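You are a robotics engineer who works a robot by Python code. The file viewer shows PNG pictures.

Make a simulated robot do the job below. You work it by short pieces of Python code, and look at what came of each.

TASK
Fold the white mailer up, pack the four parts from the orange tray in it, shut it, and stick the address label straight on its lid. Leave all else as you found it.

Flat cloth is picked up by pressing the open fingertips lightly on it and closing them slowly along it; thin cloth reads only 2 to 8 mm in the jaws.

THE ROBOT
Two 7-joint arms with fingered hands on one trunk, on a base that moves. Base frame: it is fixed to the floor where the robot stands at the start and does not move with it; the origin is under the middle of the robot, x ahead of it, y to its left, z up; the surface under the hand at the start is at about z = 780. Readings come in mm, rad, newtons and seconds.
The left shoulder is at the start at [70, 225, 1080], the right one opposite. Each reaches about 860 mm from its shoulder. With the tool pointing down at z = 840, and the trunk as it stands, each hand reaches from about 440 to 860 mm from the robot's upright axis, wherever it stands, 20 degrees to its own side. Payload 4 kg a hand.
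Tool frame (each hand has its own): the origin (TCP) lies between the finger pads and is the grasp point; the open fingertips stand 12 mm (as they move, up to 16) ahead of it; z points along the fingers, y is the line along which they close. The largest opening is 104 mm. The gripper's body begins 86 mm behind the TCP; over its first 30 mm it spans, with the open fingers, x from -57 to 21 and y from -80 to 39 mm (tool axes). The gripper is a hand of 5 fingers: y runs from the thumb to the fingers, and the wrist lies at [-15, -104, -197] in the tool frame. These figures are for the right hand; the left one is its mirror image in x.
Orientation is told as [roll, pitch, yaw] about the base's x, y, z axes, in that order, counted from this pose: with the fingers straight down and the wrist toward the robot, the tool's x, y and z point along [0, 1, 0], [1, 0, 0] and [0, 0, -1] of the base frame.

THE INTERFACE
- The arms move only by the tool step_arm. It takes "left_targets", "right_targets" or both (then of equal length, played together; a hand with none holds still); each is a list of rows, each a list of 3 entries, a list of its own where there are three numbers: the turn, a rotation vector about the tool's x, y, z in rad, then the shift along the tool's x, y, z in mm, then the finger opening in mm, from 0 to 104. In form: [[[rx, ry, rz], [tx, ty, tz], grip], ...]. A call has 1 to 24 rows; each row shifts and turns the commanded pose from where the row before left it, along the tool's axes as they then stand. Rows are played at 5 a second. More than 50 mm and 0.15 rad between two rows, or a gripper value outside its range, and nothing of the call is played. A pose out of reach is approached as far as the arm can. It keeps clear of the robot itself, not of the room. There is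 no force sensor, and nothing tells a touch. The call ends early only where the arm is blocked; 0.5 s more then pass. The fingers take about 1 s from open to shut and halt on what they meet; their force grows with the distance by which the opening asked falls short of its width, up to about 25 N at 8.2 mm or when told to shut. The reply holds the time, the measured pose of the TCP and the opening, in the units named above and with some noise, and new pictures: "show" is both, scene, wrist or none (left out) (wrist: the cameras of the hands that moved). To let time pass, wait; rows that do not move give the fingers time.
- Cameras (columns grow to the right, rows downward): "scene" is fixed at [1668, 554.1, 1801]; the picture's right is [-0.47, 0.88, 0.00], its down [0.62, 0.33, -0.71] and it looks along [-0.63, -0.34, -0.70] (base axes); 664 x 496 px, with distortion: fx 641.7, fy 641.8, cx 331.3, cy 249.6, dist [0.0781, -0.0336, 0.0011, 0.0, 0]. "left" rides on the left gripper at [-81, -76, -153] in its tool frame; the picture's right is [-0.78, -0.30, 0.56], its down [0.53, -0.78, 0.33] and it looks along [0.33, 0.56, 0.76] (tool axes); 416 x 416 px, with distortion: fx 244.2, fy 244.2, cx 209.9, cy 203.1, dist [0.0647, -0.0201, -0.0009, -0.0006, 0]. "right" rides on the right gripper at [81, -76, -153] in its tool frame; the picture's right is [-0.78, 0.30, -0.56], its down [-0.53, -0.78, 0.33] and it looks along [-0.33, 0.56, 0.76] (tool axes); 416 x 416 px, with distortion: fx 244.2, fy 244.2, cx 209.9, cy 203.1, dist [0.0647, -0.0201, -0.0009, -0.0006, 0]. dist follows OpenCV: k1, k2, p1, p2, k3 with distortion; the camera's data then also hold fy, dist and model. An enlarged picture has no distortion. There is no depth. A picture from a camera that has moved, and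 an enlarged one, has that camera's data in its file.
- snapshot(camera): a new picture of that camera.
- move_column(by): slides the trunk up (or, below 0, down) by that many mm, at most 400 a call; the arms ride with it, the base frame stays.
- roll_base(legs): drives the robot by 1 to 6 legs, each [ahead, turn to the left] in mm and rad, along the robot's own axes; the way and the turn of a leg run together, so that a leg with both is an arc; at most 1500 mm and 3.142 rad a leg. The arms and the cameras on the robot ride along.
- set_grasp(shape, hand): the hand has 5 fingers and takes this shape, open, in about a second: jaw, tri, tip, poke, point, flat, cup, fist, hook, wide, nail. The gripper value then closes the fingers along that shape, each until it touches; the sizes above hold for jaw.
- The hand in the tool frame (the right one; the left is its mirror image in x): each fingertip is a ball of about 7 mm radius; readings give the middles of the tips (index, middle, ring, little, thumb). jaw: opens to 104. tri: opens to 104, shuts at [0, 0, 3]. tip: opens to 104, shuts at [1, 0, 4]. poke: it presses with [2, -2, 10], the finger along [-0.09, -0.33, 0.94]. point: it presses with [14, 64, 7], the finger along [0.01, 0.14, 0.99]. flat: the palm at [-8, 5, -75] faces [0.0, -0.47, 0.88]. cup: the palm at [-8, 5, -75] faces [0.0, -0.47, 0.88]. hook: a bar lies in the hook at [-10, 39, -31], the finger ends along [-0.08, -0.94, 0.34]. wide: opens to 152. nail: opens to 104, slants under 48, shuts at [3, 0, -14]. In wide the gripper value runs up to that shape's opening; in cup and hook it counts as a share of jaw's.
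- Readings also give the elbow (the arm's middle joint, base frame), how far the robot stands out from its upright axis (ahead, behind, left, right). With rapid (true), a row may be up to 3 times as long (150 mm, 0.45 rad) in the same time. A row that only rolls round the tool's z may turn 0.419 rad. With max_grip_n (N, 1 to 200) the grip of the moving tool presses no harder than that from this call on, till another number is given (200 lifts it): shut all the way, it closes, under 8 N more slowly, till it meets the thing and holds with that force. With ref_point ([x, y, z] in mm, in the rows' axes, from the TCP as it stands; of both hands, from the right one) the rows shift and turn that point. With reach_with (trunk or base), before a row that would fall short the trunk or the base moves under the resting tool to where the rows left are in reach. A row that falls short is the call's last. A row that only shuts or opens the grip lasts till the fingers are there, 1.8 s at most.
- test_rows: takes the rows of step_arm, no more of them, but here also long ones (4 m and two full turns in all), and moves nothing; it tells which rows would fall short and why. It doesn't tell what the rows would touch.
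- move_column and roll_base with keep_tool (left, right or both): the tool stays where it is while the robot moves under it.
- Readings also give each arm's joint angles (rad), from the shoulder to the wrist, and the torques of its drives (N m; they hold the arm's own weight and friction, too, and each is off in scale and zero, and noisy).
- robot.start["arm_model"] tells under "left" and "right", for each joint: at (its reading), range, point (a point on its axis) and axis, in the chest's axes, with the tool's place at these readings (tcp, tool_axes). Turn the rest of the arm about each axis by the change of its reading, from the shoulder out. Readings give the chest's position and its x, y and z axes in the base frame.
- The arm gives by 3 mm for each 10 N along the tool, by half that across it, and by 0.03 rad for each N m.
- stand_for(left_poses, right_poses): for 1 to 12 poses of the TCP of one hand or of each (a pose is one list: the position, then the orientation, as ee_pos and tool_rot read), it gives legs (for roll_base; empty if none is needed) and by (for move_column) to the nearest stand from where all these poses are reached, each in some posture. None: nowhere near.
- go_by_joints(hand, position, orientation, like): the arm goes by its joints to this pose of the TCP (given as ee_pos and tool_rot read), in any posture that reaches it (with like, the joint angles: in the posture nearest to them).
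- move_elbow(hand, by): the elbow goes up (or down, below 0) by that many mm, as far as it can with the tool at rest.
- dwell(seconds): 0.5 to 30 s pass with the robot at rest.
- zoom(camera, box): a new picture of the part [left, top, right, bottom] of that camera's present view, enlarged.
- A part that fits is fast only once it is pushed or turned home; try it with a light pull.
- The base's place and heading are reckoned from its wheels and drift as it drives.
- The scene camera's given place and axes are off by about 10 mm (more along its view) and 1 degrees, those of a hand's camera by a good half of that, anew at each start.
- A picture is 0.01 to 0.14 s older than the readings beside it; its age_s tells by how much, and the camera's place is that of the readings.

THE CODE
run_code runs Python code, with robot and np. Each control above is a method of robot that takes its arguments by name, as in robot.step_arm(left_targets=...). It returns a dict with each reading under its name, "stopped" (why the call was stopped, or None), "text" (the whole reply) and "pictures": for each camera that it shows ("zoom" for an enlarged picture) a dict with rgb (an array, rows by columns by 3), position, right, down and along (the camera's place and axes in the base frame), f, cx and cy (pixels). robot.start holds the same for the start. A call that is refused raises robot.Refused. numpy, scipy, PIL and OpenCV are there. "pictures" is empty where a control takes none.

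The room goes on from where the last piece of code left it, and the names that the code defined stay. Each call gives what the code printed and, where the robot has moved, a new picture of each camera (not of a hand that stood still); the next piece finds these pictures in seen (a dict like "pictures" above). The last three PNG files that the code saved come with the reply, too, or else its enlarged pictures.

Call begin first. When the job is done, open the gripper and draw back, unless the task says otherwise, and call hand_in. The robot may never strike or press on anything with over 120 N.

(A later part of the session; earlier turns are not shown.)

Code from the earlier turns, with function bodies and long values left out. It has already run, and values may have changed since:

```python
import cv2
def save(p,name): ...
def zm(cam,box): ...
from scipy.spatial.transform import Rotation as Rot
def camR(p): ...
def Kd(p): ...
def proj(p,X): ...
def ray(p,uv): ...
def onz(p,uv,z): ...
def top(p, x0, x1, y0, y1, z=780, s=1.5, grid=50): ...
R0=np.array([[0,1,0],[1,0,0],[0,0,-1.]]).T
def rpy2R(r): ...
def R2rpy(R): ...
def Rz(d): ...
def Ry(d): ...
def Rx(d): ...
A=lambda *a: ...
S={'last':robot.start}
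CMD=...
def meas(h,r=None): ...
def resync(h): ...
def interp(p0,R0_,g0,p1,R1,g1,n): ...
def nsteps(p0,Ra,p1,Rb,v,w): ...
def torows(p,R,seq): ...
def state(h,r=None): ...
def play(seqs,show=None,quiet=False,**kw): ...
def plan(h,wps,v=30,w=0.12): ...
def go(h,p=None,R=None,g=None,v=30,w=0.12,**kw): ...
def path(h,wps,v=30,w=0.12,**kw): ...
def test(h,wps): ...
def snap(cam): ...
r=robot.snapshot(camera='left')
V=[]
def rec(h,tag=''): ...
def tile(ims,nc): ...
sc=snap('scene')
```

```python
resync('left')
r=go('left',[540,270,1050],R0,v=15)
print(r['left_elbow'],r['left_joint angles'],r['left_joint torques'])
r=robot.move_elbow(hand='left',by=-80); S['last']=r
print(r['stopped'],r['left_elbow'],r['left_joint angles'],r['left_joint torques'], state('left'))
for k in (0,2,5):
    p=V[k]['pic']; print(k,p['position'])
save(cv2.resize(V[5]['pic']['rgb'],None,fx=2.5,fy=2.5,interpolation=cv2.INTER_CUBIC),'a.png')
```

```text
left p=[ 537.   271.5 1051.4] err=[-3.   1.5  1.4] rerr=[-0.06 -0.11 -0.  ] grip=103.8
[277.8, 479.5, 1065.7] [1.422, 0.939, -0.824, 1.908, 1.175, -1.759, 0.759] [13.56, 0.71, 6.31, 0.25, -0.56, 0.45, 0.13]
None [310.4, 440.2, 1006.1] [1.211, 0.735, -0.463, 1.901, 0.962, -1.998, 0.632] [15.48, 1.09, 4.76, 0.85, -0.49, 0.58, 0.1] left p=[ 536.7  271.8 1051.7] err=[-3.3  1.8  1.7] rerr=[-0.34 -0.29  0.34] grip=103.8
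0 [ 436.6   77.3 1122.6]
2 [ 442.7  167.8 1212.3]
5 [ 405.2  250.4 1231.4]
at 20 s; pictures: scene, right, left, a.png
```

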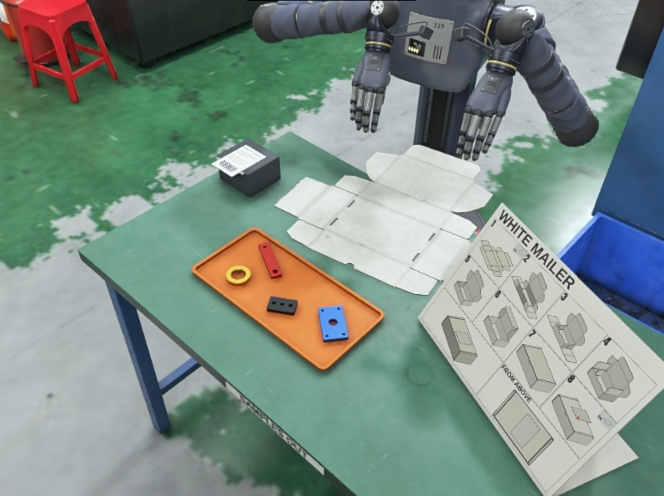

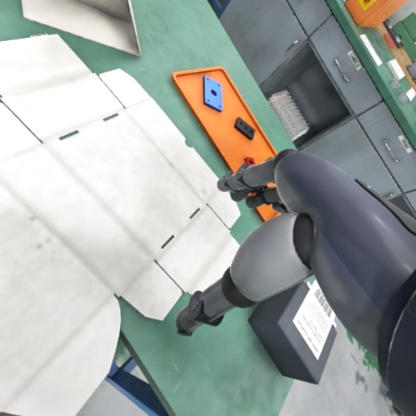

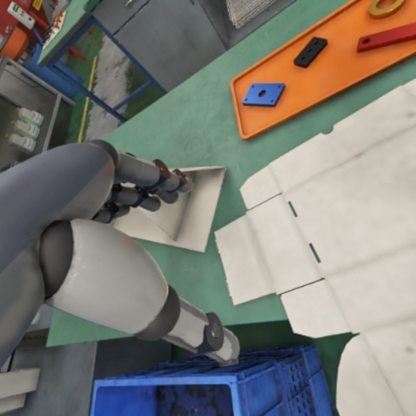

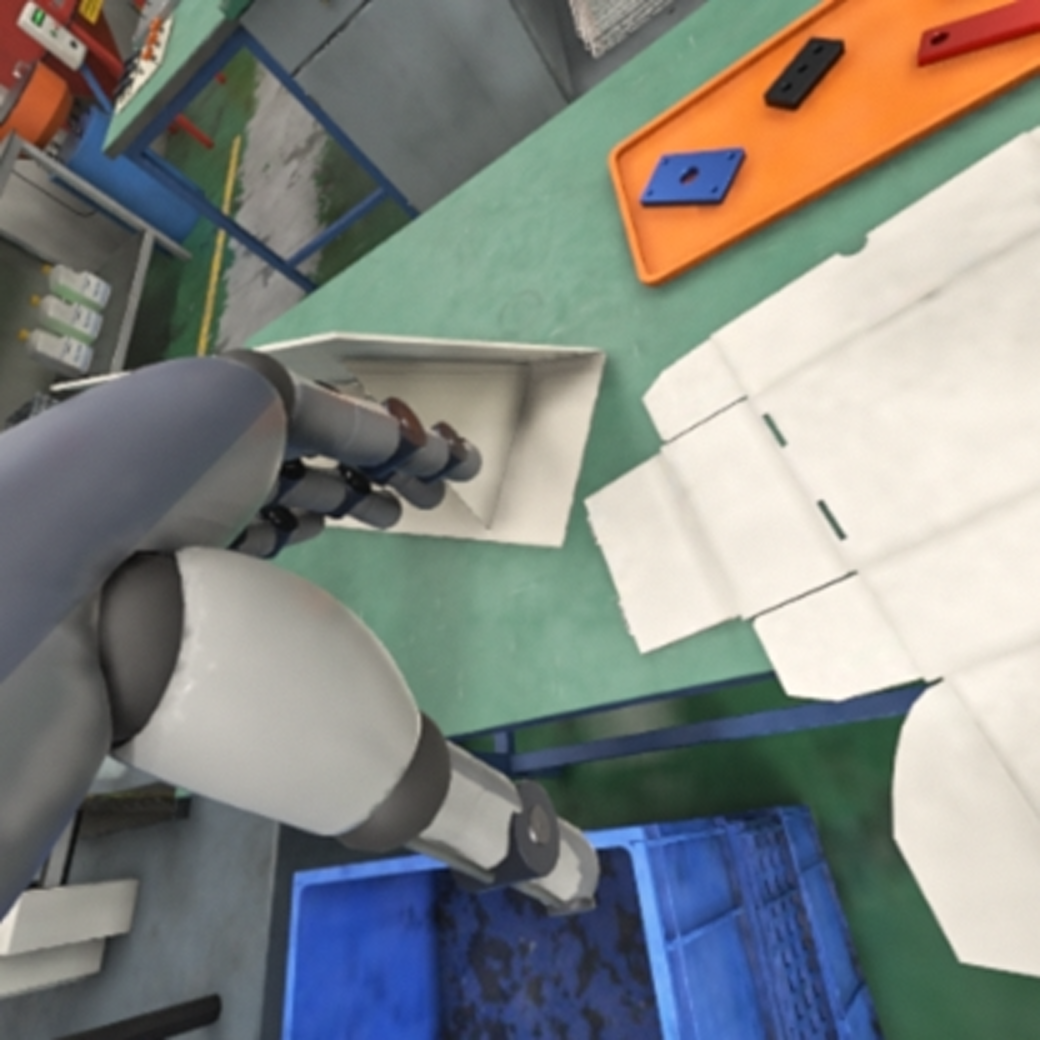

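```python
from scipy import ndimage as ndi
from scipy.optimize import least_squares
def darkc(p,uv,rad=14):
    g=p['rgb'].astype(float).mean(2); u,v=int(round(uv[0])),int(round(uv[1]))
    w=g[max(v-rad,0):v+rad+1,max(u-rad,0):u+rad+1]
    bg=np.median(w); d=np.clip(bg-w,0,None)
    m=d>0.3*d.max(); lab,n=ndi.label(m,np.ones((3,3)))
    best=None
    for i in range(1,n+1):
        c=ndi.center_of_mass(d*(lab==i)); dist=np.hypot(c[0]-(v-max(v-rad,0)),c[1]-(u-max(u-rad,0)))
        if (lab==i).sum()>3 and (best is None or dist<best[0]): best=(dist,c)
    c=best[1]; return np.array([c[1]+max(u-rad,0),c[0]+max(v-rad,0)])
# slots: LF (left far), LN, RF, RN
obs={0:dict(LF=(211,215),LN=(224,261),RF=(348,137),RN=(387,185)),
2:dict(LF=(279,207),LN=(298,247)),
3:dict(LF=(224,189),LN=(249,217),RF=(317,93),RN=(359,111)),
4:dict(LF=(228,240),LN=(272,272),RF=(307,109),RN=(366,119)),
5:dict(LF=(310,171),LN=(333,208)),
6:dict(RF=(120,199),RN=(91,238)),
7:dict(LF=(99,109),LN=(42,116),RF=(167,231),RN=(121,257)),
8:dict(LF=(110,117),LN=(68,135),RF=(194,213),RN=(168,242))}
O=[]
for k,o in obs.items():
    for n,uv in o.items():
        c=darkc(V[k]['pic'],uv,18); O.append((k,n,c)); print(k,n,uv,c)
zs=zm('scene',[260,130,510,310])
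OS={n:darkc(zs,uv,20) for n,uv in dict(LF=(415,347),LN=(457,293),RF=(197,253),RN=(243,206)).items()}
print(OS)
def tri(rays):
    M=np.zeros((3,3));b=np.zeros(3)
    for o,v in rays:
        P=np.eye(3)-np.outer(v,v); M+=P; b+=P@o
    X=np.linalg.solve(M,b); return X,[np.linalg.norm(np.cross(X-o,v)) for o,v in rays]
for n in ('LF','LN','RF','RN'):
  for hs in (('left',),('right',),('left','right')):
    rs=[(V[k]['pic']['position'],ray(V[k]['pic'],c)[0]) for k,m,c in O if m==n and V[k]['h'] in hs]
    X,e=tri(rs); print(n,hs,X,np.array(e))
```

```text
0 LF (211, 215) [211.06 215.  ]
0 LN (224, 261) [224.19 260.73]
0 RF (348, 137) [347.9  136.92]
0 RN (387, 185) [386.92 184.65]
2 LF (279, 207) [278.05 206.97]
2 LN (298, 247) [297.56 247.69]
3 LF (224, 189) [223.68 189.61]
3 LN (249, 217) [248.39 218.15]
3 RF (317, 93) [316.97  93.06]
3 RN (359, 111) [358.78 112.05]
4 LF (228, 240) [227.25 239.88]
4 LN (272, 272) [271.79 271.38]
4 RF (307, 109) [306.4 110.1]
4 RN (366, 119) [366.25 118.79]
5 LF (310, 171) [309.33 171.54]
5 LN (333, 208) [332.14 207.57]
6 RF (120, 199) [119.87 199.48]
6 RN (91, 238) [ 91.24 236.94]
7 LF (99, 109) [ 99.09 109.72]
7 LN (42, 116) [ 40.9  115.47]
7 RF (167, 231) [166.94 231.12]
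7 RN (121, 257) [120.46 256.64]
8 LF (110, 117) [109.44 116.27]
8 LN (68, 135) [ 67.16 134.35]
8 RF (194, 213) [194.11 213.27]
8 RN (168, 242) [166.56 242.2 ]
{'LF': array([414.85, 346.3 ]), 'LN': array([456.83, 293.01]), 'RF': array([195.89, 252.72]), 'RN': array([242.48, 205.  ])}
LF ('left',) [649.88 225.47 800.52] [1.25 1.66 1.45 2.69 1.6 ]
LF ('right',) [656.07 222.79 785.14] [0.69 0.69]
LF ('left', 'right') [657.39 225.91 787.04] [3.95 2.   4.16 3.69 2.37 3.25 4.5 ]
LN ('left',) [568.41 231.25 801.14] [1.29 1.53 1.67 2.71 1.6 ]
LN ('right',) [575.03 226.01 788.44] [0.22 0.22]
LN ('left', 'right') [575.1  231.86 785.84] [5.19 3.13 3.87 3.   3.11 3.79 4.93]
RF ('left',) [640.18  -2.85 790.77] [1.73 1.29 0.45]
RF ('right',) [644.83   1.55 780.75] [2.68 2.08 0.69]
RF ('left', 'right') [635.23   1.87 798.04] [3.56 0.88 1.01 2.04 2.21 4.19]
RN ('left',) [555.98   3.72 792.23] [1.86 1.44 0.51]
RN ('right',) [564.07   6.33 781.14] [2.75 1.93 0.83]
RN ('left', 'right') [556.6    6.39 796.11] [4.44 1.25 1.48 2.84 3.94 3.67]
at 20 s; pictures: 051_zoom.png
```

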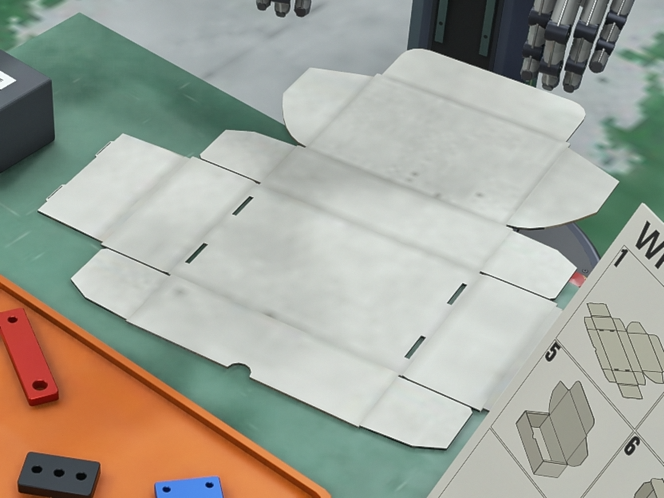

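```python
def safe(h,p,R,**k):
    t=test(h,[(p,R)])
    if not t.startswith('every'): print(h,p,t[:300]); return False
    r=go(h,p,R,v=25,w=0.1,**k); print(r[h+'_elbow']); return True
safe('right',[480,-200,1000],R0)
for p,R in [([600,200,960],Rz(-20)@Ry(20)@R0),([560,180,900],Rz(-30)@R0),([600,130,960],Rz(15)@Ry(10)@R0),([560,120,950],Rx(-20)@R0),([560,230,1000],Rz(-20)@Ry(-15)@R0)]:
    if safe('left',p,R): rec('left')
safe('left',[560,280,1020],R0)
for p,R in [([600,0,960],Rz(30)@Ry(20)@R0),([560,40,900],Rz(45)@R0),([600,80,960],Rz(10)@Ry(10)@R0),([560,80,950],Rz(10)@Rx(20)@R0),([560,0,1000],Rz(50)@Ry(-20)@R0),([600,-20,950],Rz(75)@R0)]:
    if safe('right',p,R): rec('right')
save(tile([v['pic'] for v in V[9:]],4),'a.png')
```

```text
right p=[ 476.7 -199.5 1001.4] err=[-3.3  0.5  1.4] rerr=[-0.06  0.11  0.11] grip=103.6
[272.1, -485.9, 1085.9]
left p=[598.8 201.3 962.3] err=[-1.2  1.3  2.3] rerr=[-0.23 -0.16  0.35] grip=103.8
[355.4, 386.4, 1036.0]
left p=[558.2 180.3 902.9] err=[-1.8  0.3  2.9] rerr=[ 0.05 -0.49  0.15] grip=103.8
[281.2, 454.6, 970.6]
left p=[596.8 130.2 961.3] err=[-3.2  0.2  1.3] rerr=[-0.09 -0.11  0.49] grip=103.8
[368.6, 360.3, 1036.7]
left p=[557.2 120.6 953.5] err=[-2.8  0.6  3.5] rerr=[-0.11 -0.57  0.4 ] grip=103.8
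[306.4, 437.3, 983.6]
left p=[ 554.7  230.7 1002.8] err=[-5.3  0.7  2.8] rerr=[ 0.13 -0.3   0.24] grip=103.8
[234.3, 505.1, 1016.3]
left p=[ 557.   280.8 1022.3] err=[-3.   0.8  2.3] rerr=[-0.51 -0.46  0.17] grip=103.8
[272.7, 486.7, 1044.8]
right p=[599.9  -0.4 960.6] err=[-0.1 -0.4  0.6] rerr=[ 0.04  0.15 -0.13] grip=103.6
[396.6, -264.2, 1093.2]
right p=[559.6  41.  900.2] err=[-0.4  1.   0.2] rerr=[-0.08 -0.08  0.15] grip=103.6
[382.0, -325.2, 1029.0]
right p=[598.8  80.7 959.5] err=[-1.2  0.7 -0.5] rerr=[-0.01  0.08 -0.09] grip=103.6
[401.1, -215.8, 1089.2]
right p=[560.2  80.5 949.6] err=[ 0.2  0.5 -0.4] rerr=[ 0.21  0.1  -0.03] grip=103.6
[386.3, -303.8, 1030.4]
right p=[ 560.4    1.  1001.2] err=[0.4 1.  1.2] rerr=[-0.08 -0.    0.11] grip=103.6
[346.2, -400.6, 1043.7]
right p=[598.9 -20.  950.2] err=[-1.1  0.   0.2] rerr=[0.16 0.37 0.06] grip=103.6
[378.4, -336.7, 1057.2]
at 50 s; pictures: scene, right, left, a.png
```

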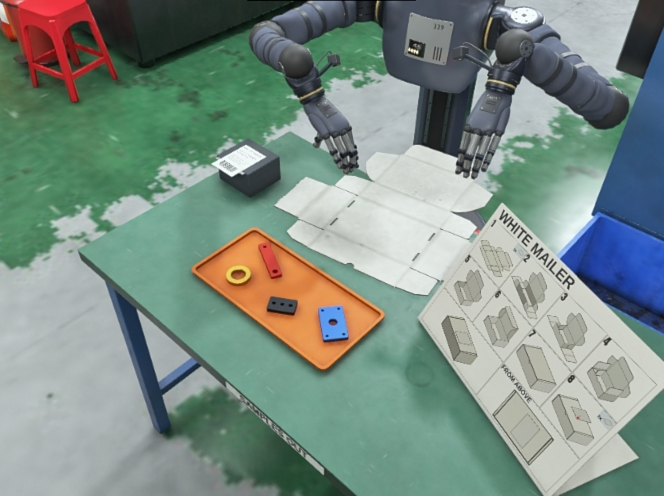

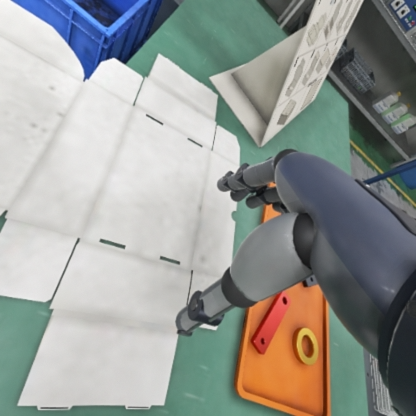

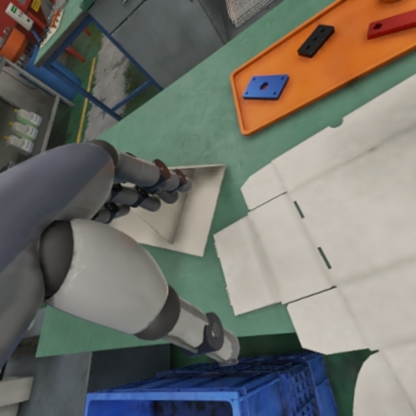

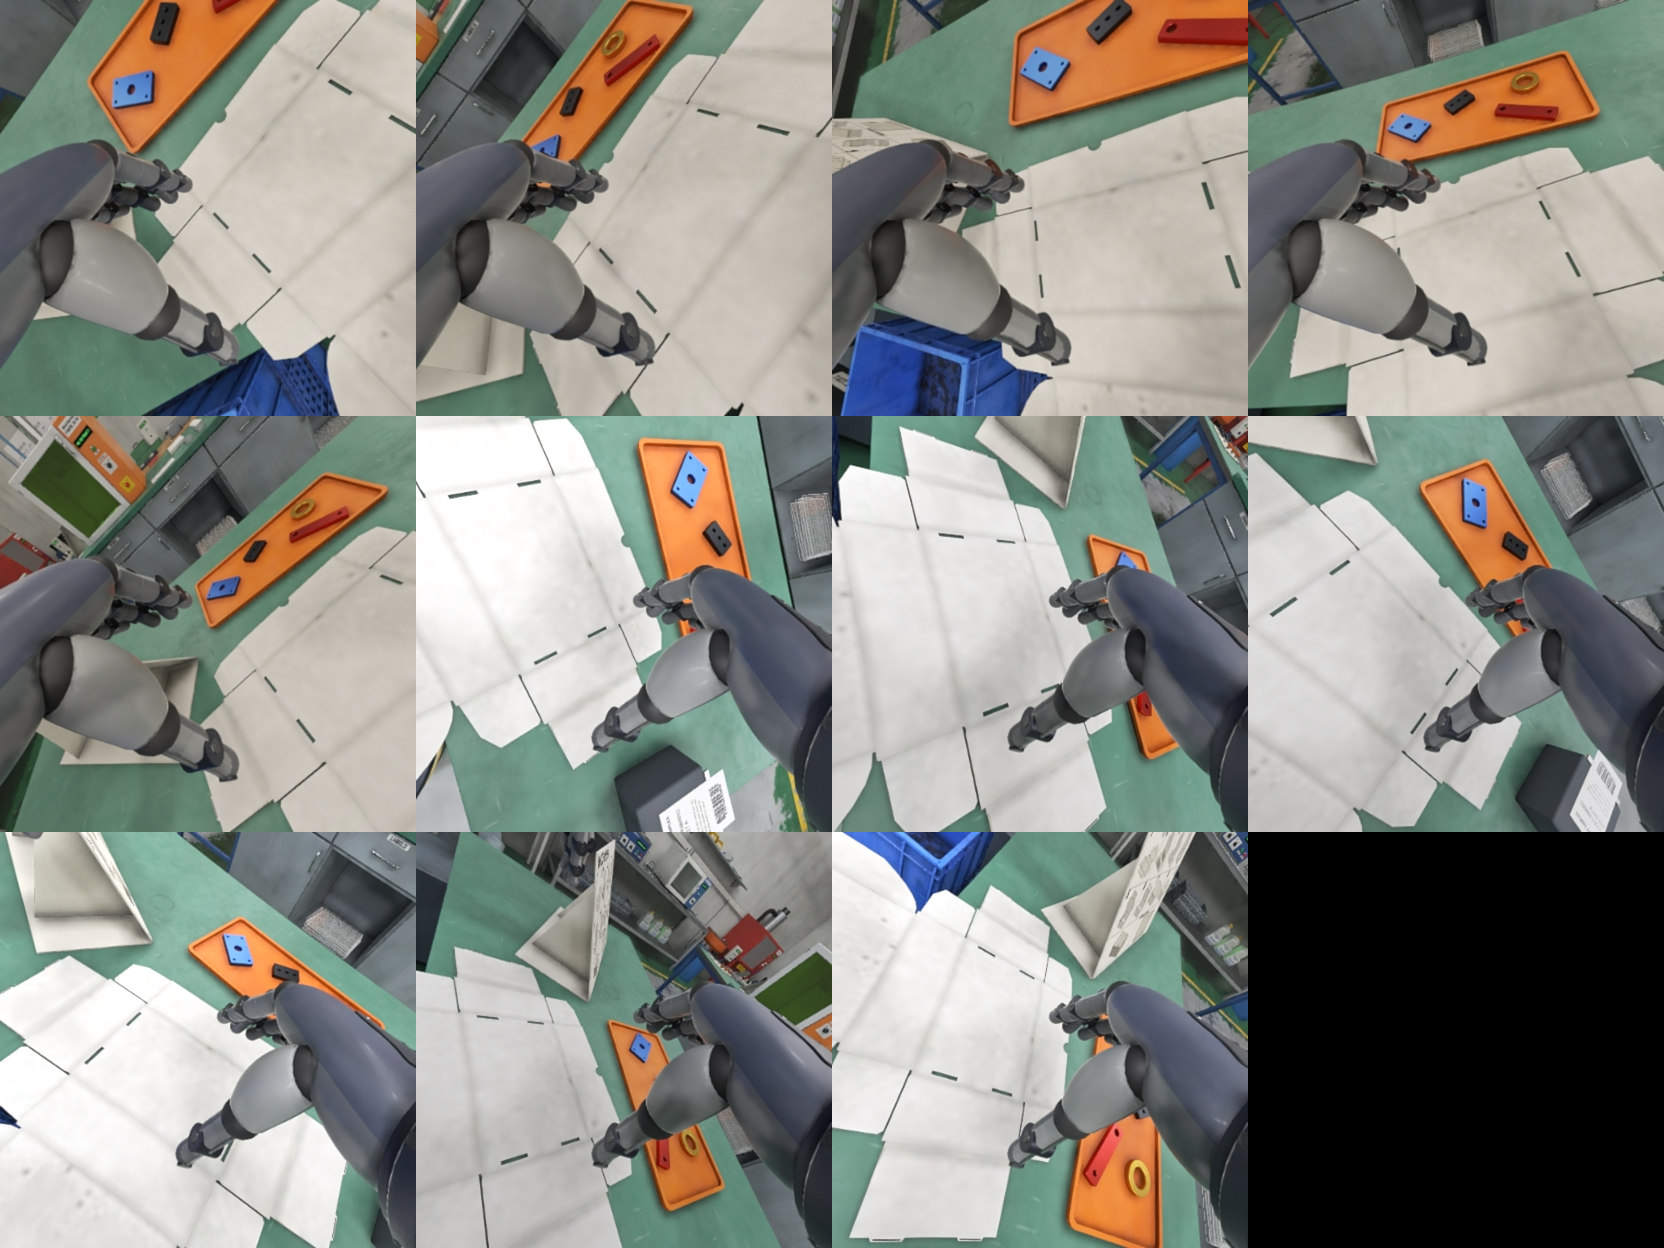

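```python
obs2={9:dict(LF=(221,220),LN=(261,263),RF=(340,87)),
10:dict(LF=(190,256),LN=(230,300),RF=(291,112),RN=(357,129)),
11:dict(LF=(204,230),LN=(209,285),RF=(376,195),RN=(400,271)),
12:dict(RF=(296,209),RN=(324,263)),
13:dict(LF=(270,267),LN=(305,314),RF=(391,163)),
14:dict(LF=(113,67),LN=(47,78),RF=(180,216),RN=(129,241)),
15:dict(LF=(173,125),LN=(119,120),RN=(163,293)),
16:dict(LF=(92,151),LN=(36,190),RF=(204,260),RN=(171,307)),
17:dict(LF=(134,187),LN=(94,223)),
18:dict(LF=(119,190),LN=(72,185),RF=(154,309),RN=(98,327)),
19:dict(LF=(194,141),LN=(154,119),RF=(170,260),RN=(112,244))}
for k,o in obs2.items():
    for n,uv in o.items():
        c=darkc(V[k]['pic'],uv,18); O.append((k,n,c))
        if np.linalg.norm(c-uv)>2: print('far',k,n,uv,c)
def corr(p,x):
    q=dict(p); Rc=camR(p); u,s,vt=np.linalg.svd(Rc); Rc=u@vt
    q['position']=np.array(p['position'])+Rc.T@x[:3]
    Rn=Rot.from_rotvec(x[3:6]).as_matrix()@Rc
    q['right'],q['down'],q['along']=Rn; return q
names=['LF','LN','RF','RN']
def res(x):
    cl,cr,cs=x[:6],x[6:12],x[12:18]; P={n:np.r_[x[18+2*i:20+2*i],x[26]] for i,n in enumerate(names)}
    out=[]
    for k,n,c in O:
        q=corr(V[k]['pic'],cl if V[k]['h']=='left' else cr); out+=list((proj(q,P[n])[0]-c)/0.5)
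    q=corr(zs,cs)
    for n in names: out+=list((proj(q,P[n])[0]-OS[n])/0.7)
    out+=list(cl/A(5,5,5,.01,.01,.01))+list(cr/A(5,5,5,.01,.01,.01))+list(cs/A(10,10,20,.017,.017,.017))
    return np.array(out)
x0=np.r_[np.zeros(18),657,225,575,231,640,0,560,5,785]
sol=least_squares(res,x0,x_scale=np.r_[[1,1,1,.002,.002,.002]*3,np.ones(9)])
x=sol.x; print(x[:3],np.degrees(x[3:6]));print(x[6:9],np.degrees(x[9:12]));print(x[12:15],np.degrees(x[15:18]));print(x[18:])
rr=res(x); print(np.sqrt(np.mean(rr[:2*len(O)]**2))*0.5, rr[2*len(O):2*len(O)+8])
print(np.sqrt(np.diag(np.linalg.inv(sol.jac.T@sol.jac)))[18:])
```

```text
[ 7.05  4.69 18.15] [-0.28 -0.41  0.44]
[-1.18  4.47 -8.65] [ 0.19 -0.13 -0.46]
[  0.47  -3.62 -16.86] [-0.75  0.22  0.6 ]
[653.69 223.61 572.67 229.33 638.31  -0.47 557.21   5.12 782.29]
0.43136613454373995 [ 0.03 -0.04  0.21  0.01 -0.02 -0.07 -0.23  0.08]
[0.37 0.38 0.34 0.38 0.36 0.36 0.36 0.36 0.55]
at 50 s; pictures: none, as the robot has not moved
```

```python
CAL={'left':x[:6].copy(),'right':x[6:12].copy(),'scene':x[12:18].copy()}
def cam(name,box=None):
    p=snap(name) if box is None else zm(name,box); return corr(p,CAL[name])
BOX={'c':A(605.5,114.4,0),'a':-3.96}
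def B(u,v,z): return BOX['c']+Rz(BOX['a'])@A(u,v,0)+A(0,0,780+z)
def toB(X): 
    d=(np.asarray(X,float)-BOX['c']-A(0,0,780)); return d@Rz(BOX['a'])
def topB(p,u0,u1,v0,v1,z=2.5,s=2,grid=20,alpha=0.25):
    H=int((u1-u0)*s); W=int((v1-v0)*s)
    U,Vv=np.meshgrid(u1-np.arange(H)/s,v1-np.arange(W)/s,indexing='ij')
    X=np.stack([U,Vv,np.full_like(U,z)],-1).reshape(-1,3)@Rz(BOX['a']).T+BOX['c']+A(0,0,780)
    uv=proj(p,X).reshape(H,W,2).astype(np.float32)
    im=cv2.remap(p['rgb'],uv[...,0],uv[...,1],cv2.INTER_CUBIC).copy()
    if grid:
        ov=im.copy()
        for a in range(int(np.ceil(u0/grid)*grid),int(u1),grid):
            r=int(round((u1-a)*s)); cv2.line(ov,(0,r),(W,r),(0,0,255),1)
        for a in range(int(np.ceil(v0/grid)*grid),int(v1),grid):
            c=int(round((v1-a)*s)); cv2.line(ov,(c,0),(c,H),(0,0,255),1)
        im=cv2.addWeighted(im,1-alpha,ov,alpha,0)
        for a in range(int(np.ceil(u0/grid)*grid),int(u1),grid):
            r=int(round((u1-a)*s)); cv2.putText(im,str(a),(2,r-2),0,0.35,(255,0,0),1)
        for a in range(int(np.ceil(v0/grid)*grid),int(v1),grid):
            c=int(round((v1-a)*s)); cv2.putText(im,str(a),(c+1,10),0,0.35,(255,0,0),1)
    return im
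z1=cam('scene',[265,135,505,305])
save(topB(z1,-400,180,-300,300,s=2.2),'a.png')
save(cam('right',[10,340,190,416]),'b.png')
save(cam('right',[80,215,200,290]),'c.png')
```

```text
at 50 s; pictures: a.png, b.png, c.png
```

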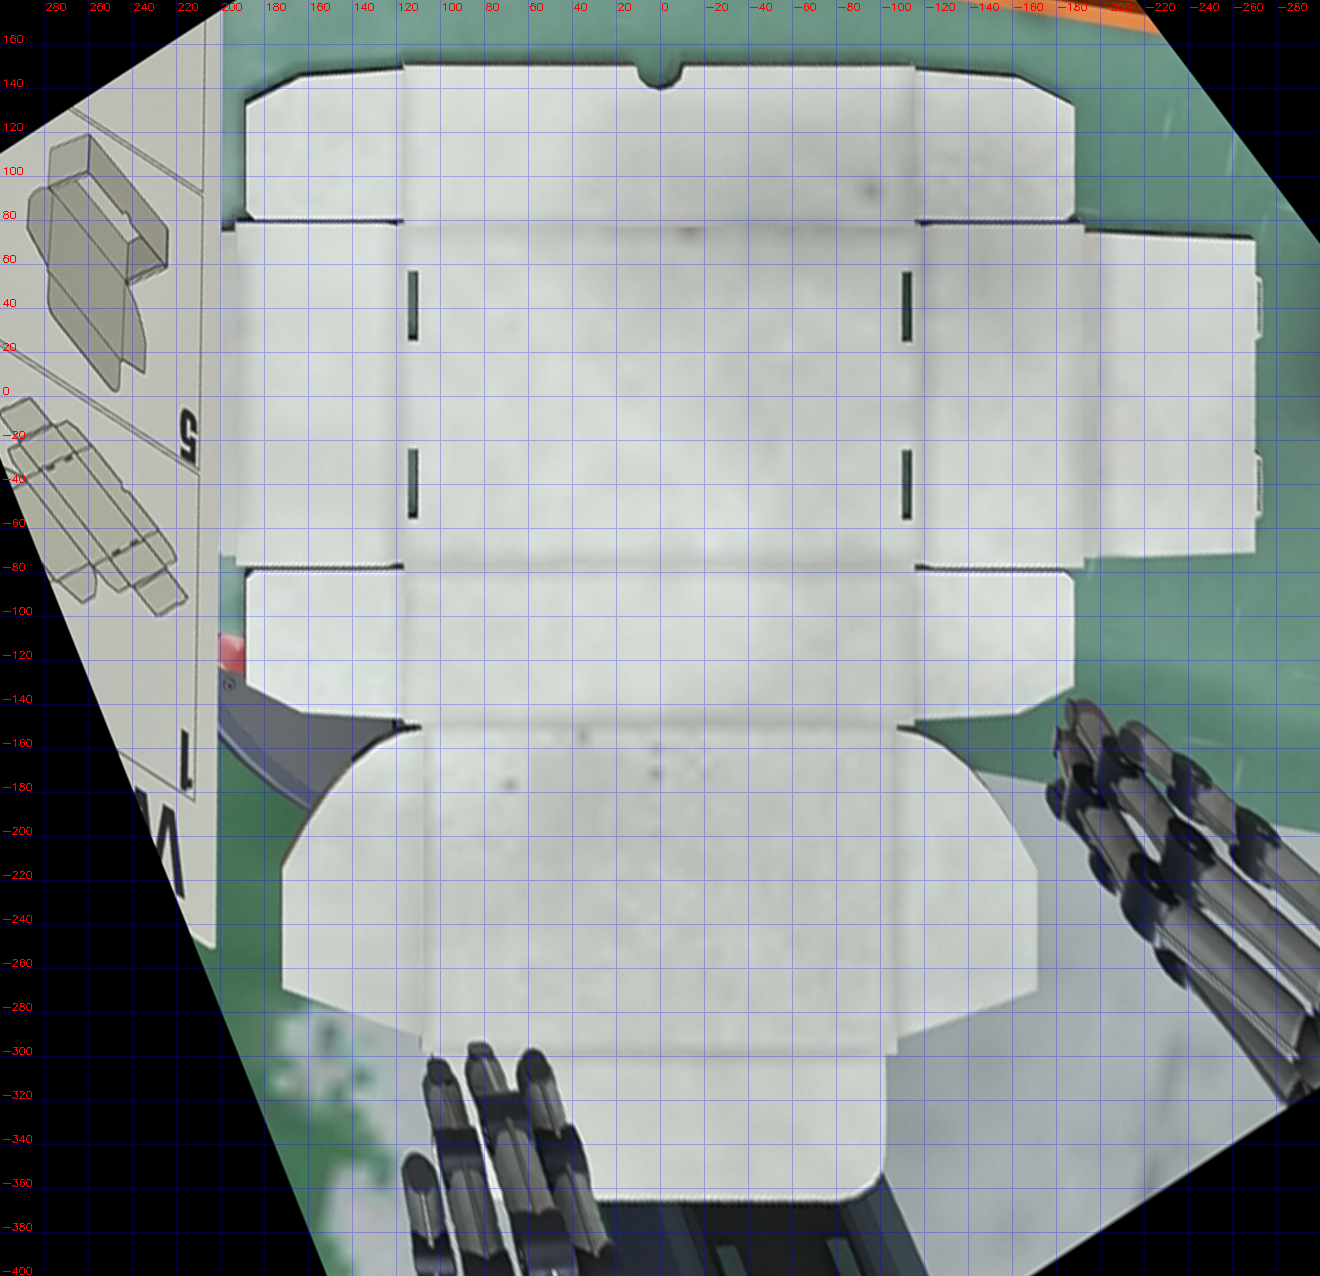

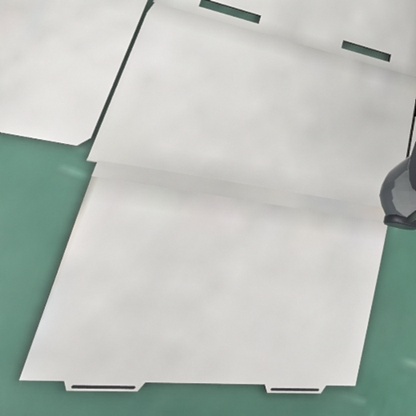

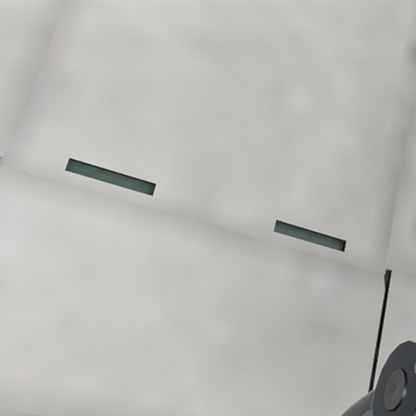

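```python
VC=[corr(v['pic'],CAL[v['h']]) for v in V]+[z1]
def patch(p,u,v,z,r=14,s=5):
    return topB(p,u-r,u+r,v-r,v+r,z=z,s=s,grid=0)
def height(u,v,views=None,r=12):
    # z for which the white/green outline agrees best between views
    ks=[]
    for k,p in enumerate(VC):
        uv=proj(p,B(u,v,3))[0]; H,W=p['rgb'].shape[:2]
        if not(12<uv[0]<W-12 and 12<uv[1]<H-12): continue
        a=patch(p,u,v,3,r).astype(float)
        white=(a.min(2)>150)&(np.ptp(a,axis=2)<35); green=(a[...,1]-a[...,0]>12)
        if (white|green).mean()>0.8 and 0.08<white.mean()<0.9: ks.append(k)
    best=[]
    for z in np.arange(-6,25,1.):
        ms=[]
        for k in ks:
            a=patch(VC[k],u,v,z,r).astype(float); g=a[...,0]; ms.append(np.clip((g-np.percentile(g,8))/(np.percentile(g,92)-np.percentile(g,8)),0,1))
        best.append((np.var(ms,axis=0).mean(),z))
    return min(best),ks
for n,(u,v) in dict(innerRN=(-71,-270),innerRF=(72,-270),innerLN=(-71,270),innerLF=(72,270),notch=(145,0),earRF=(135,-185),earLF=(135,185),earRN=(-135,-185),sideRN=(-77,-192)).items():
    print(n,height(u,v))
ims=[]
for (u,v) in [(72,-270),(135,-185),(145,0),(-71,270)]:
    b,ks=height(u,v)
    ims.append(np.hstack([patch(VC[k],u,v,b[1]) for k in (ks*8)[:8]]))
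save(np.vstack(ims),'a.png')
```

```text
innerRN ((np.float64(0.007806801989663418), np.float64(3.0)), [1, 6, 7, 14, 16, 20])
innerRF ((np.float64(0.006716577474250197), np.float64(3.0)), [1, 4, 6, 12, 15, 16, 20])
innerLN ((np.float64(0.01157134060668063), np.float64(4.0)), [2, 3, 5, 12, 18, 19])
innerLF ((np.float64(0.01263093220862156), np.float64(1.0)), [2, 3, 5, 7, 8, 15, 17, 18, 19])
notch ((np.float64(0.007320887044572968), np.float64(3.0)), [0, 2, 3, 4, 5, 6, 7, 8, 9, 10, 11, 12, 13, 14, 16, 18, 19, 20])
earRF ((np.float64(0.006048941482164107), np.float64(3.0)), [0, 1, 3, 4, 6, 7, 8, 10, 12, 13, 14, 15, 18, 20])
earLF ((np.float64(0.01014517558331379), np.float64(2.0)), [2, 4, 5, 7, 8, 13, 15, 16, 17, 18, 19, 20])
earRN ((np.float64(0.005769428515670265), np.float64(4.0)), [6, 7, 8, 14])
sideRN ((np.float64(0.010270744755910258), np.float64(3.0)), [6, 7, 8, 14, 15, 16, 17, 19, 20])
at 50 s; pictures: a.png
```

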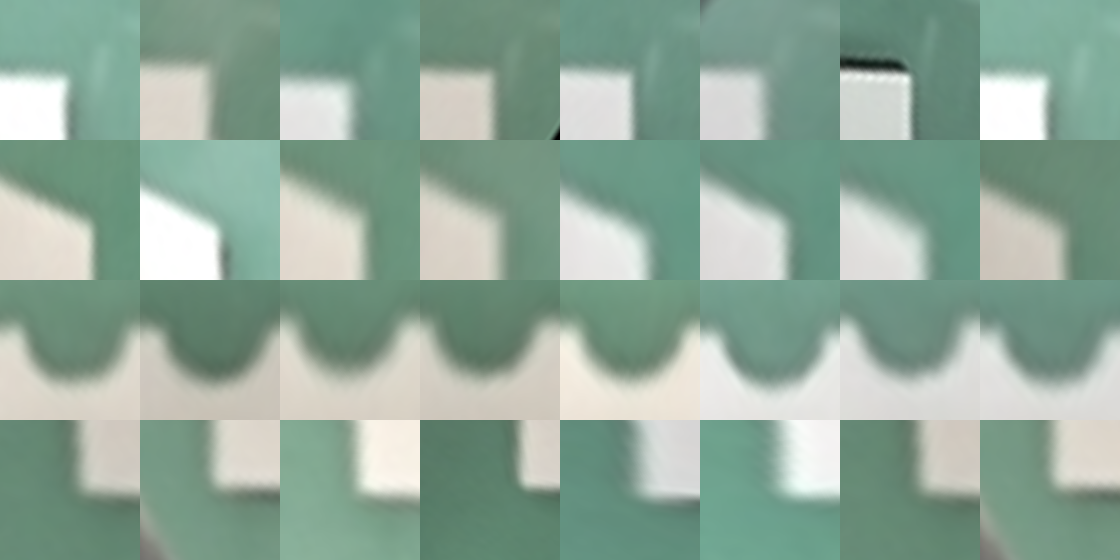

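```python
def jgo(h,p,R,like=None):
    a=dict(hand=h,position=[float(t) for t in p],orientation=[float(t) for t in R2rpy(R)])
    if like is not None: a['like']=[float(t) for t in like]
    r=robot.go_by_joints(**a); S['last']=r; CMD[h]['p']=np.array(p,float); CMD[h]['R']=R.copy()
    if r['stopped']: print('STOPPED',r['stopped']); resync(h)
    print(state(h),r[h+'_elbow'],r[h+'_joint angles']); return r
def shape(h,s):
    r=robot.set_grasp(shape=s,hand=h); S['last']=r; CMD[h]['g']=152. if s=='wide' else 104.
    print(s,r[h+'_grip_width'],r[h+'_fingertips']); return r
jgo('left',[570,250,1020],R0,like=S['last']['left_joint angles'])
go('right',[600,-20,950],Rz(110)@R0)
shape('right','nail')
def zat(X,r=90,name='scene'):
    p=cam(name); uv=proj(p,X)[0]; d=np.linalg.norm(np.asarray(X)-p['position']); w=r*p['f']/d
    H,W=p['rgb'].shape[:2]; a=W/H
    l,t=np.clip(uv[0]-w*a,0,W-2*w*a),np.clip(uv[1]-w,0,H-2*w)
    return cam(name,[int(l),int(t),int(l+2*w*a),int(t+2*w)])
ims=[]
for g in (104,48,25,0):
    r=go('right',g=g); r=robot.dwell(seconds=0.5); print(g,r['right_grip_width'],r['right_fingertips'])
    ims.append(zat(CMD['right']['p']+A(0,0,40),100))
save(tile(ims,2),'a.png')
```

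```text
left p=[ 571.3  248.6 1020.5] err=[ 1.3 -1.4  0.5] rerr=[-0.23  0.17  0.06] grip=103.8 [293.0, 469.5, 1062.4] [1.417, 0.878, -0.93, 1.836, 1.107, -1.669, 0.778]
right p=[598.6 -18.6 950.1] err=[-1.4  1.4  0.1] rerr=[0.37 0.32 0.12] grip=103.6
nail 103.1 [[1.3, 58.2, 3.1], [-8.7, -3.9, -46.2], [-24.7, -7.3, -52.2], [-36.8, -7.7, -55.5], [-0.2, -58.9, 2.2]]
right p=[598.7 -19.1 950.2] err=[-1.3  0.9  0.2] rerr=[ 0.23  0.39 -0.11] grip=103.7
104 103.7 [[0.7, 58.0, 2.1], [-9.1, -4.1, -48.2], [-25.4, -7.3, -55.0], [-37.0, -7.6, -62.2], [0.0, -59.6, 2.2]]
right p=[598.7 -19.  950.2] err=[-1.3  1.   0.2] rerr=[ 0.23  0.39 -0.11] grip=47.8
48 47.8 [[1.7, 30.8, -14.3], [-9.1, -4.1, -48.2], [-25.4, -7.3, -55.0], [-35.8, -7.9, -62.2], [1.5, -32.1, -14.3]]
right p=[598.7 -19.  950.2] err=[-1.3  1.   0.2] rerr=[ 0.23  0.39 -0.11] grip=25.3
25 25.6 [[1.9, 20.4, -14.6], [-9.1, -4.1, -48.2], [-25.4, -7.3, -55.0], [-35.8, -7.9, -62.2], [2.0, -20.8, -15.1]]
right p=[598.7 -19.  950.2] err=[-1.3  1.   0.2] rerr=[ 0.23  0.39 -0.11] grip=0.1
0 0.1 [[4.0, 2.5, -13.7], [-9.0, -3.9, -52.4], [-25.2, -7.4, -60.5], [-36.3, -7.9, -65.7], [2.0, -5.5, -15.7]]
at 62 s; pictures: scene, right, left, a.png
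```

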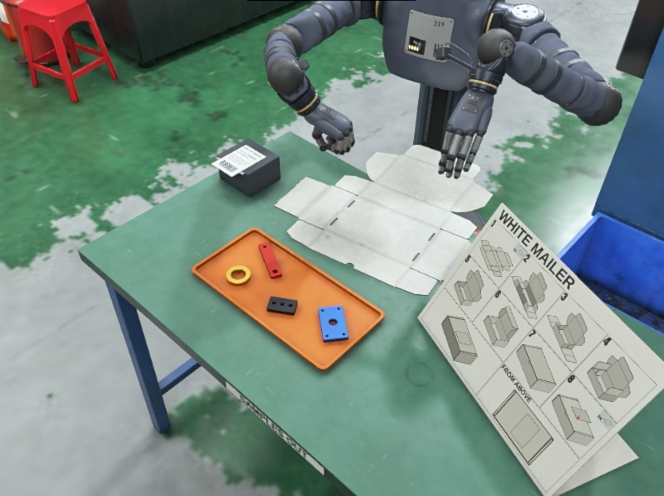

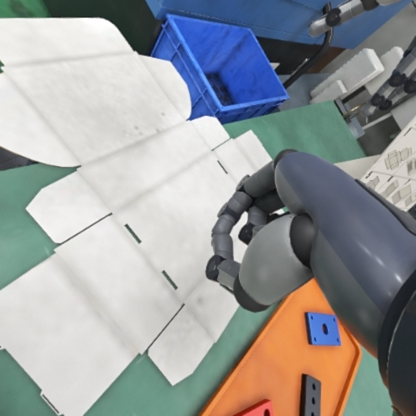

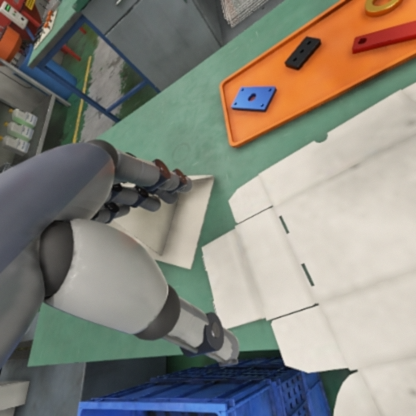

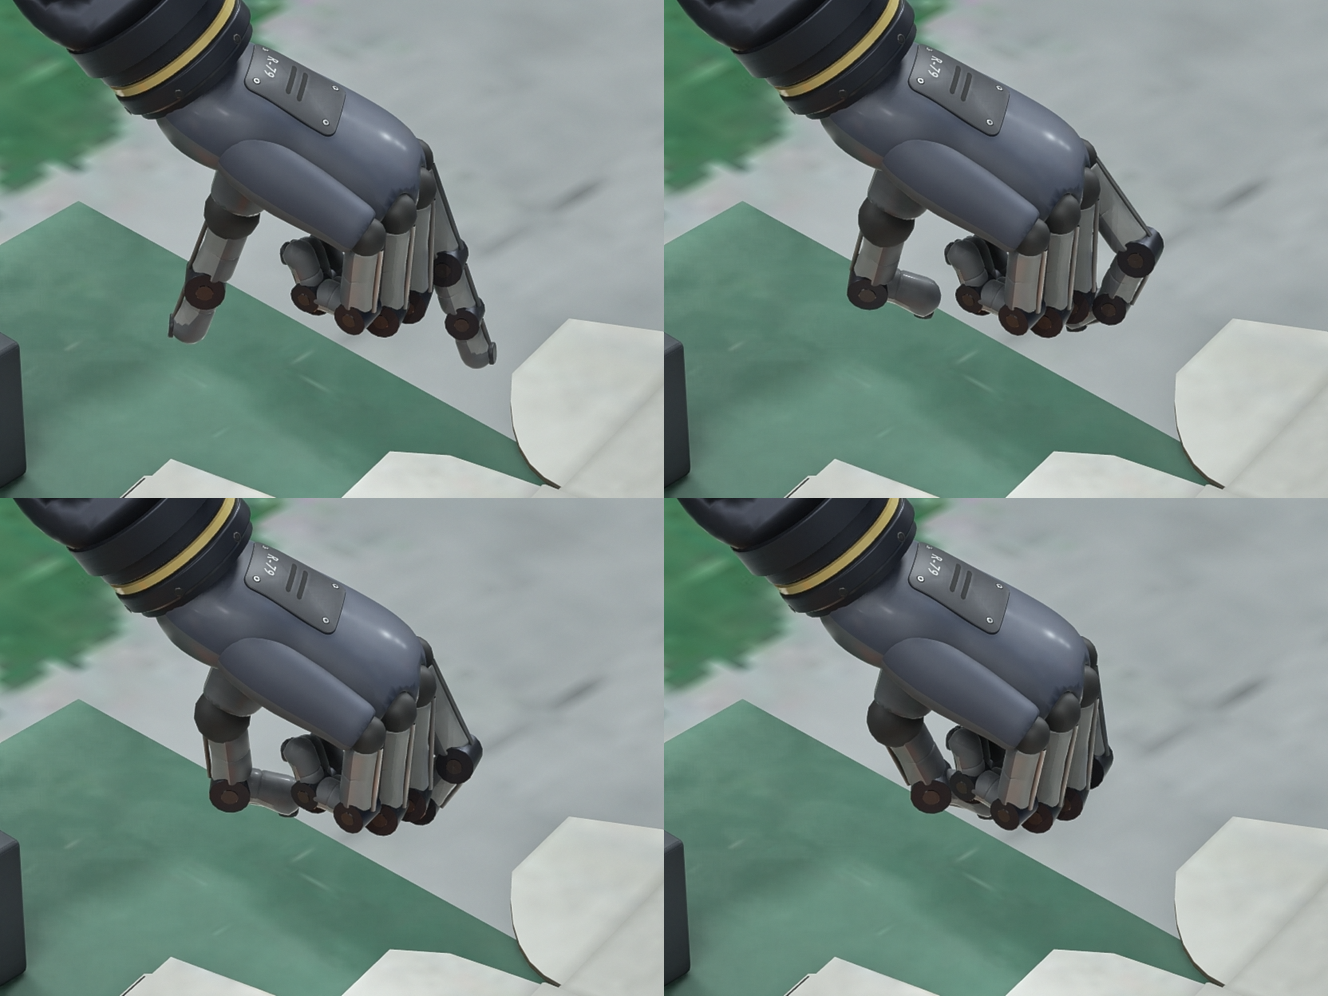

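```python
go('right',g=48)
ims=[cam('right',[160,150,330,320])]
go('right',[600,-20,950],Rz(90)@R0)
p=cam('left'); print(proj(p,CMD['right']['p']))
go('right',[620,-50,950],Rz(-40)@R0)
r=robot.dwell(seconds=0.5)
ims.append(zat(CMD['right']['p']+A(0,0,20),65))
go('right',[620,-50,980],Rz(-60)@Ry(-30)@R0)
ims.append(zat(CMD['right']['p']+A(0,0,20),65))
print(S['last']['right_joint angles'],S['last']['right_elbow'])
save(tile(ims,2),'a.png')
```

```text
right p=[598.7 -19.  950.2] err=[-1.3  1.   0.2] rerr=[ 0.23  0.39 -0.11] grip=48.0
right p=[599.1 -20.5 948.1] err=[-0.9 -0.5 -1.9] rerr=[ 0.06  0.34 -0.1 ] grip=48.3
[[-10000. -10000.]]
right p=[620.9 -49.9 950.5] err=[0.9 0.1 0.5] rerr=[ 0.19  0.14 -0.11] grip=48.3
right p=[620.1 -50.1 981.1] err=[ 0.1 -0.1  1.1] rerr=[-0.09  0.23  0.1 ] grip=48.3
[1.899, -0.129, -1.993, 1.189, 1.119, -2.014, 2.129] [377.2, -166.5, 1176.6]
at 70 s; pictures: scene, right, a.png
```

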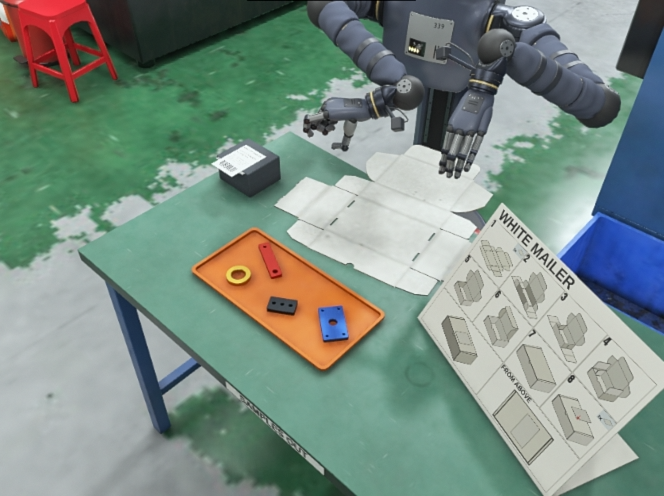

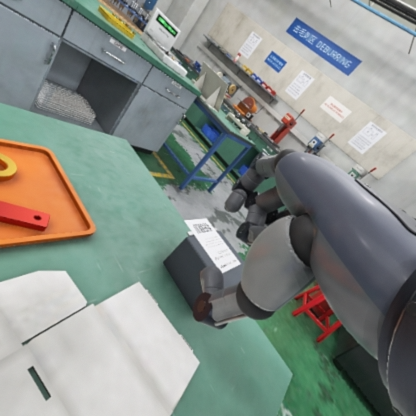

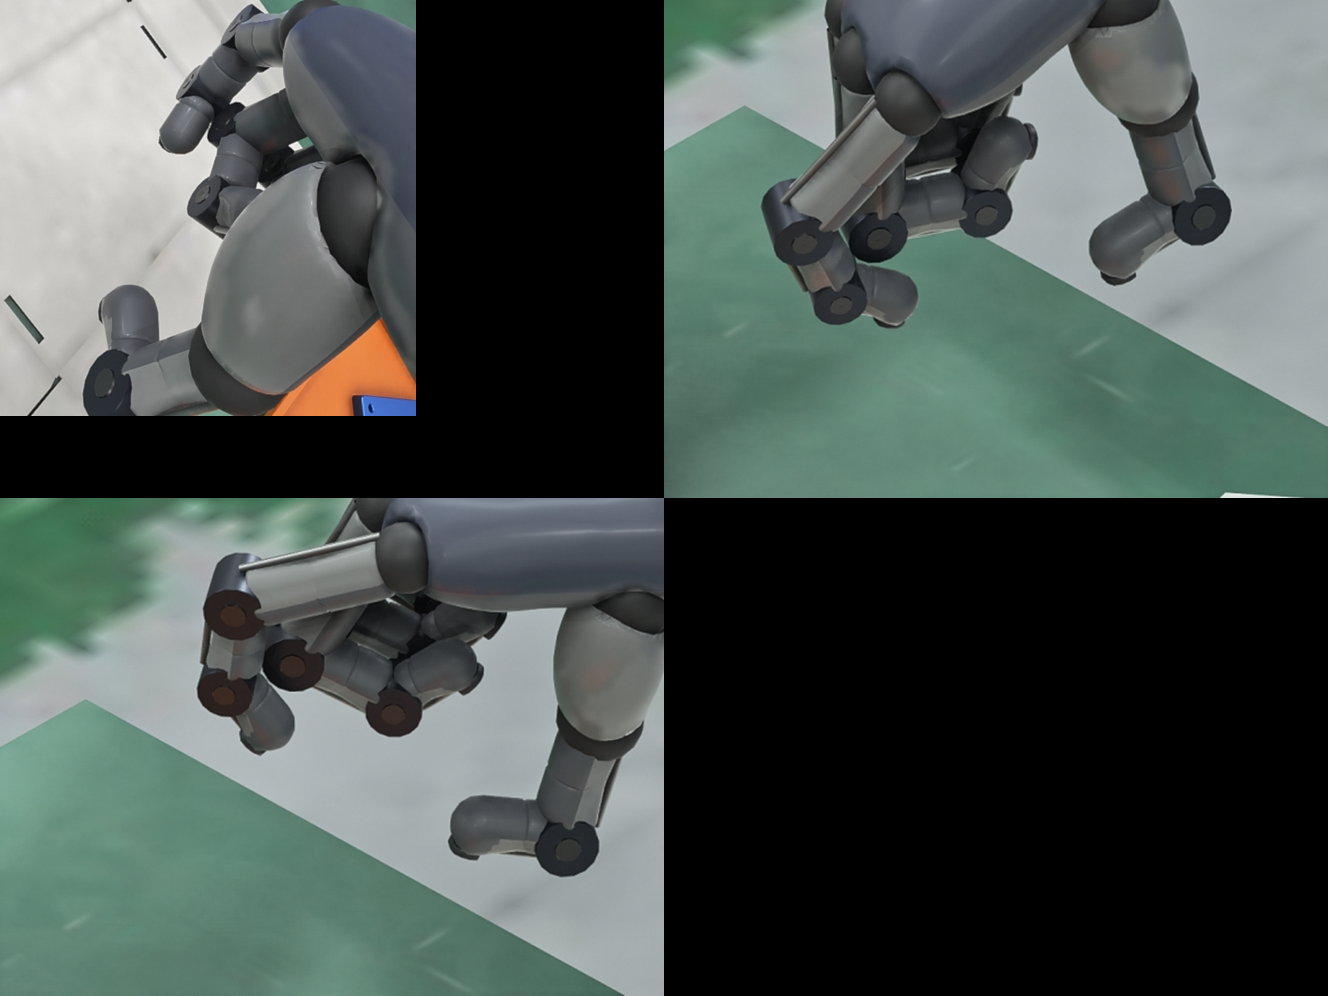

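```python
def RB(yaw=0,pitch=0,roll=0): return Rz(BOX['a']+yaw)@Ry(pitch)@Rx(roll)@R0
go('right',B(100,-110,140),RB(0),v=30)
print(S['last']['right_joint angles'],S['last']['right_elbow'])
path('left',[(B(0,75,120),RB(0)),(B(0,75,22),None)],v=25)
print(S['last']['left_joint angles'],S['last']['left_elbow'])
for z in (18,16,14,13,12,11,10):
    r=go('left',B(0,75,z),quiet=True); print(z,toB(r['left_ee_pos']),r['left_joint torques'],np.array(r['left_fingertips'])[[0,1,2,4]].ravel())
```

```text
right p=[698.2  -3.2 921.6] err=[ 0.54 -0.96  1.6 ] rerr=[ 0.17 -0.07 -0.17] grip=48.3
[1.709, 0.14, -1.691, 1.103, 1.161, -1.225, 1.134] [399.5, -252.5, 1122.9]
left p=[611.2 189.5 802.2] err=[0.52 0.28 0.2 ] rerr=[0.02 0.29 0.18] grip=103.8
[1.054, 0.74, -1.108, 1.73, 0.745, -1.276, 0.845] [297.1, 434.6, 964.3]
18 [ 2.03 74.92 17.6 ] [15.43, 1.47, 6.96, 2.34, -0.59, 0.44, 0.06] [ -5.9  57.4   2.9  11.2  59.4   4.4  28.4  59.8   0.2  -0.1 -58.9   2. ]
16 [ 1.1  73.85 16.6 ] [15.63, 1.83, 6.97, 2.95, -0.59, 0.47, 0.13] [ -5.9  57.4   2.9  11.2  59.4   4.4  28.4  59.8   0.2  -0.1 -58.9   2. ]
14 [ 0.23 74.89 14.1 ] [15.47, 1.04, 6.99, 2.32, -0.6, 0.45, 0.1] [ -5.9  57.4   2.9  11.2  59.4   4.4  28.4  59.8   0.2  -0.1 -58.9   2. ]
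13 [ 0.43 74.81 13.9 ] [14.34, 1.3, 6.55, 2.19, -0.5, 0.33, 0.12] [ -5.9  57.4   2.9  11.2  59.4   4.4  28.4  59.8   0.2  -0.1 -58.9   2. ]
12 [ 0.33 74.8  13.8 ] [14.41, 2.26, 6.54, 2.46, -0.5, 0.29, 0.1] [ -5.9  57.4   2.9  11.2  59.4   4.4  28.4  59.8   0.2  -0.1 -58.9   2. ]
11 [ 0.15 74.59 14.  ] [13.93, 2.46, 6.08, 2.07, -0.36, 0.16, 0.04] [ -5.9  57.4   2.9  11.2  59.4   4.4  28.4  59.8   0.2  -0.1 -58.9   2. ]
10 [-0.03 74.28 13.6 ] [13.14, 2.23, 5.26, 1.8, -0.24, 0.0, 0.07] [ -5.9  57.4   2.9  11.6  60.4   3.4  28.4  59.8   0.2  -0.1 -58.9   2. ]
at 78 s; pictures: scene, right, left
```

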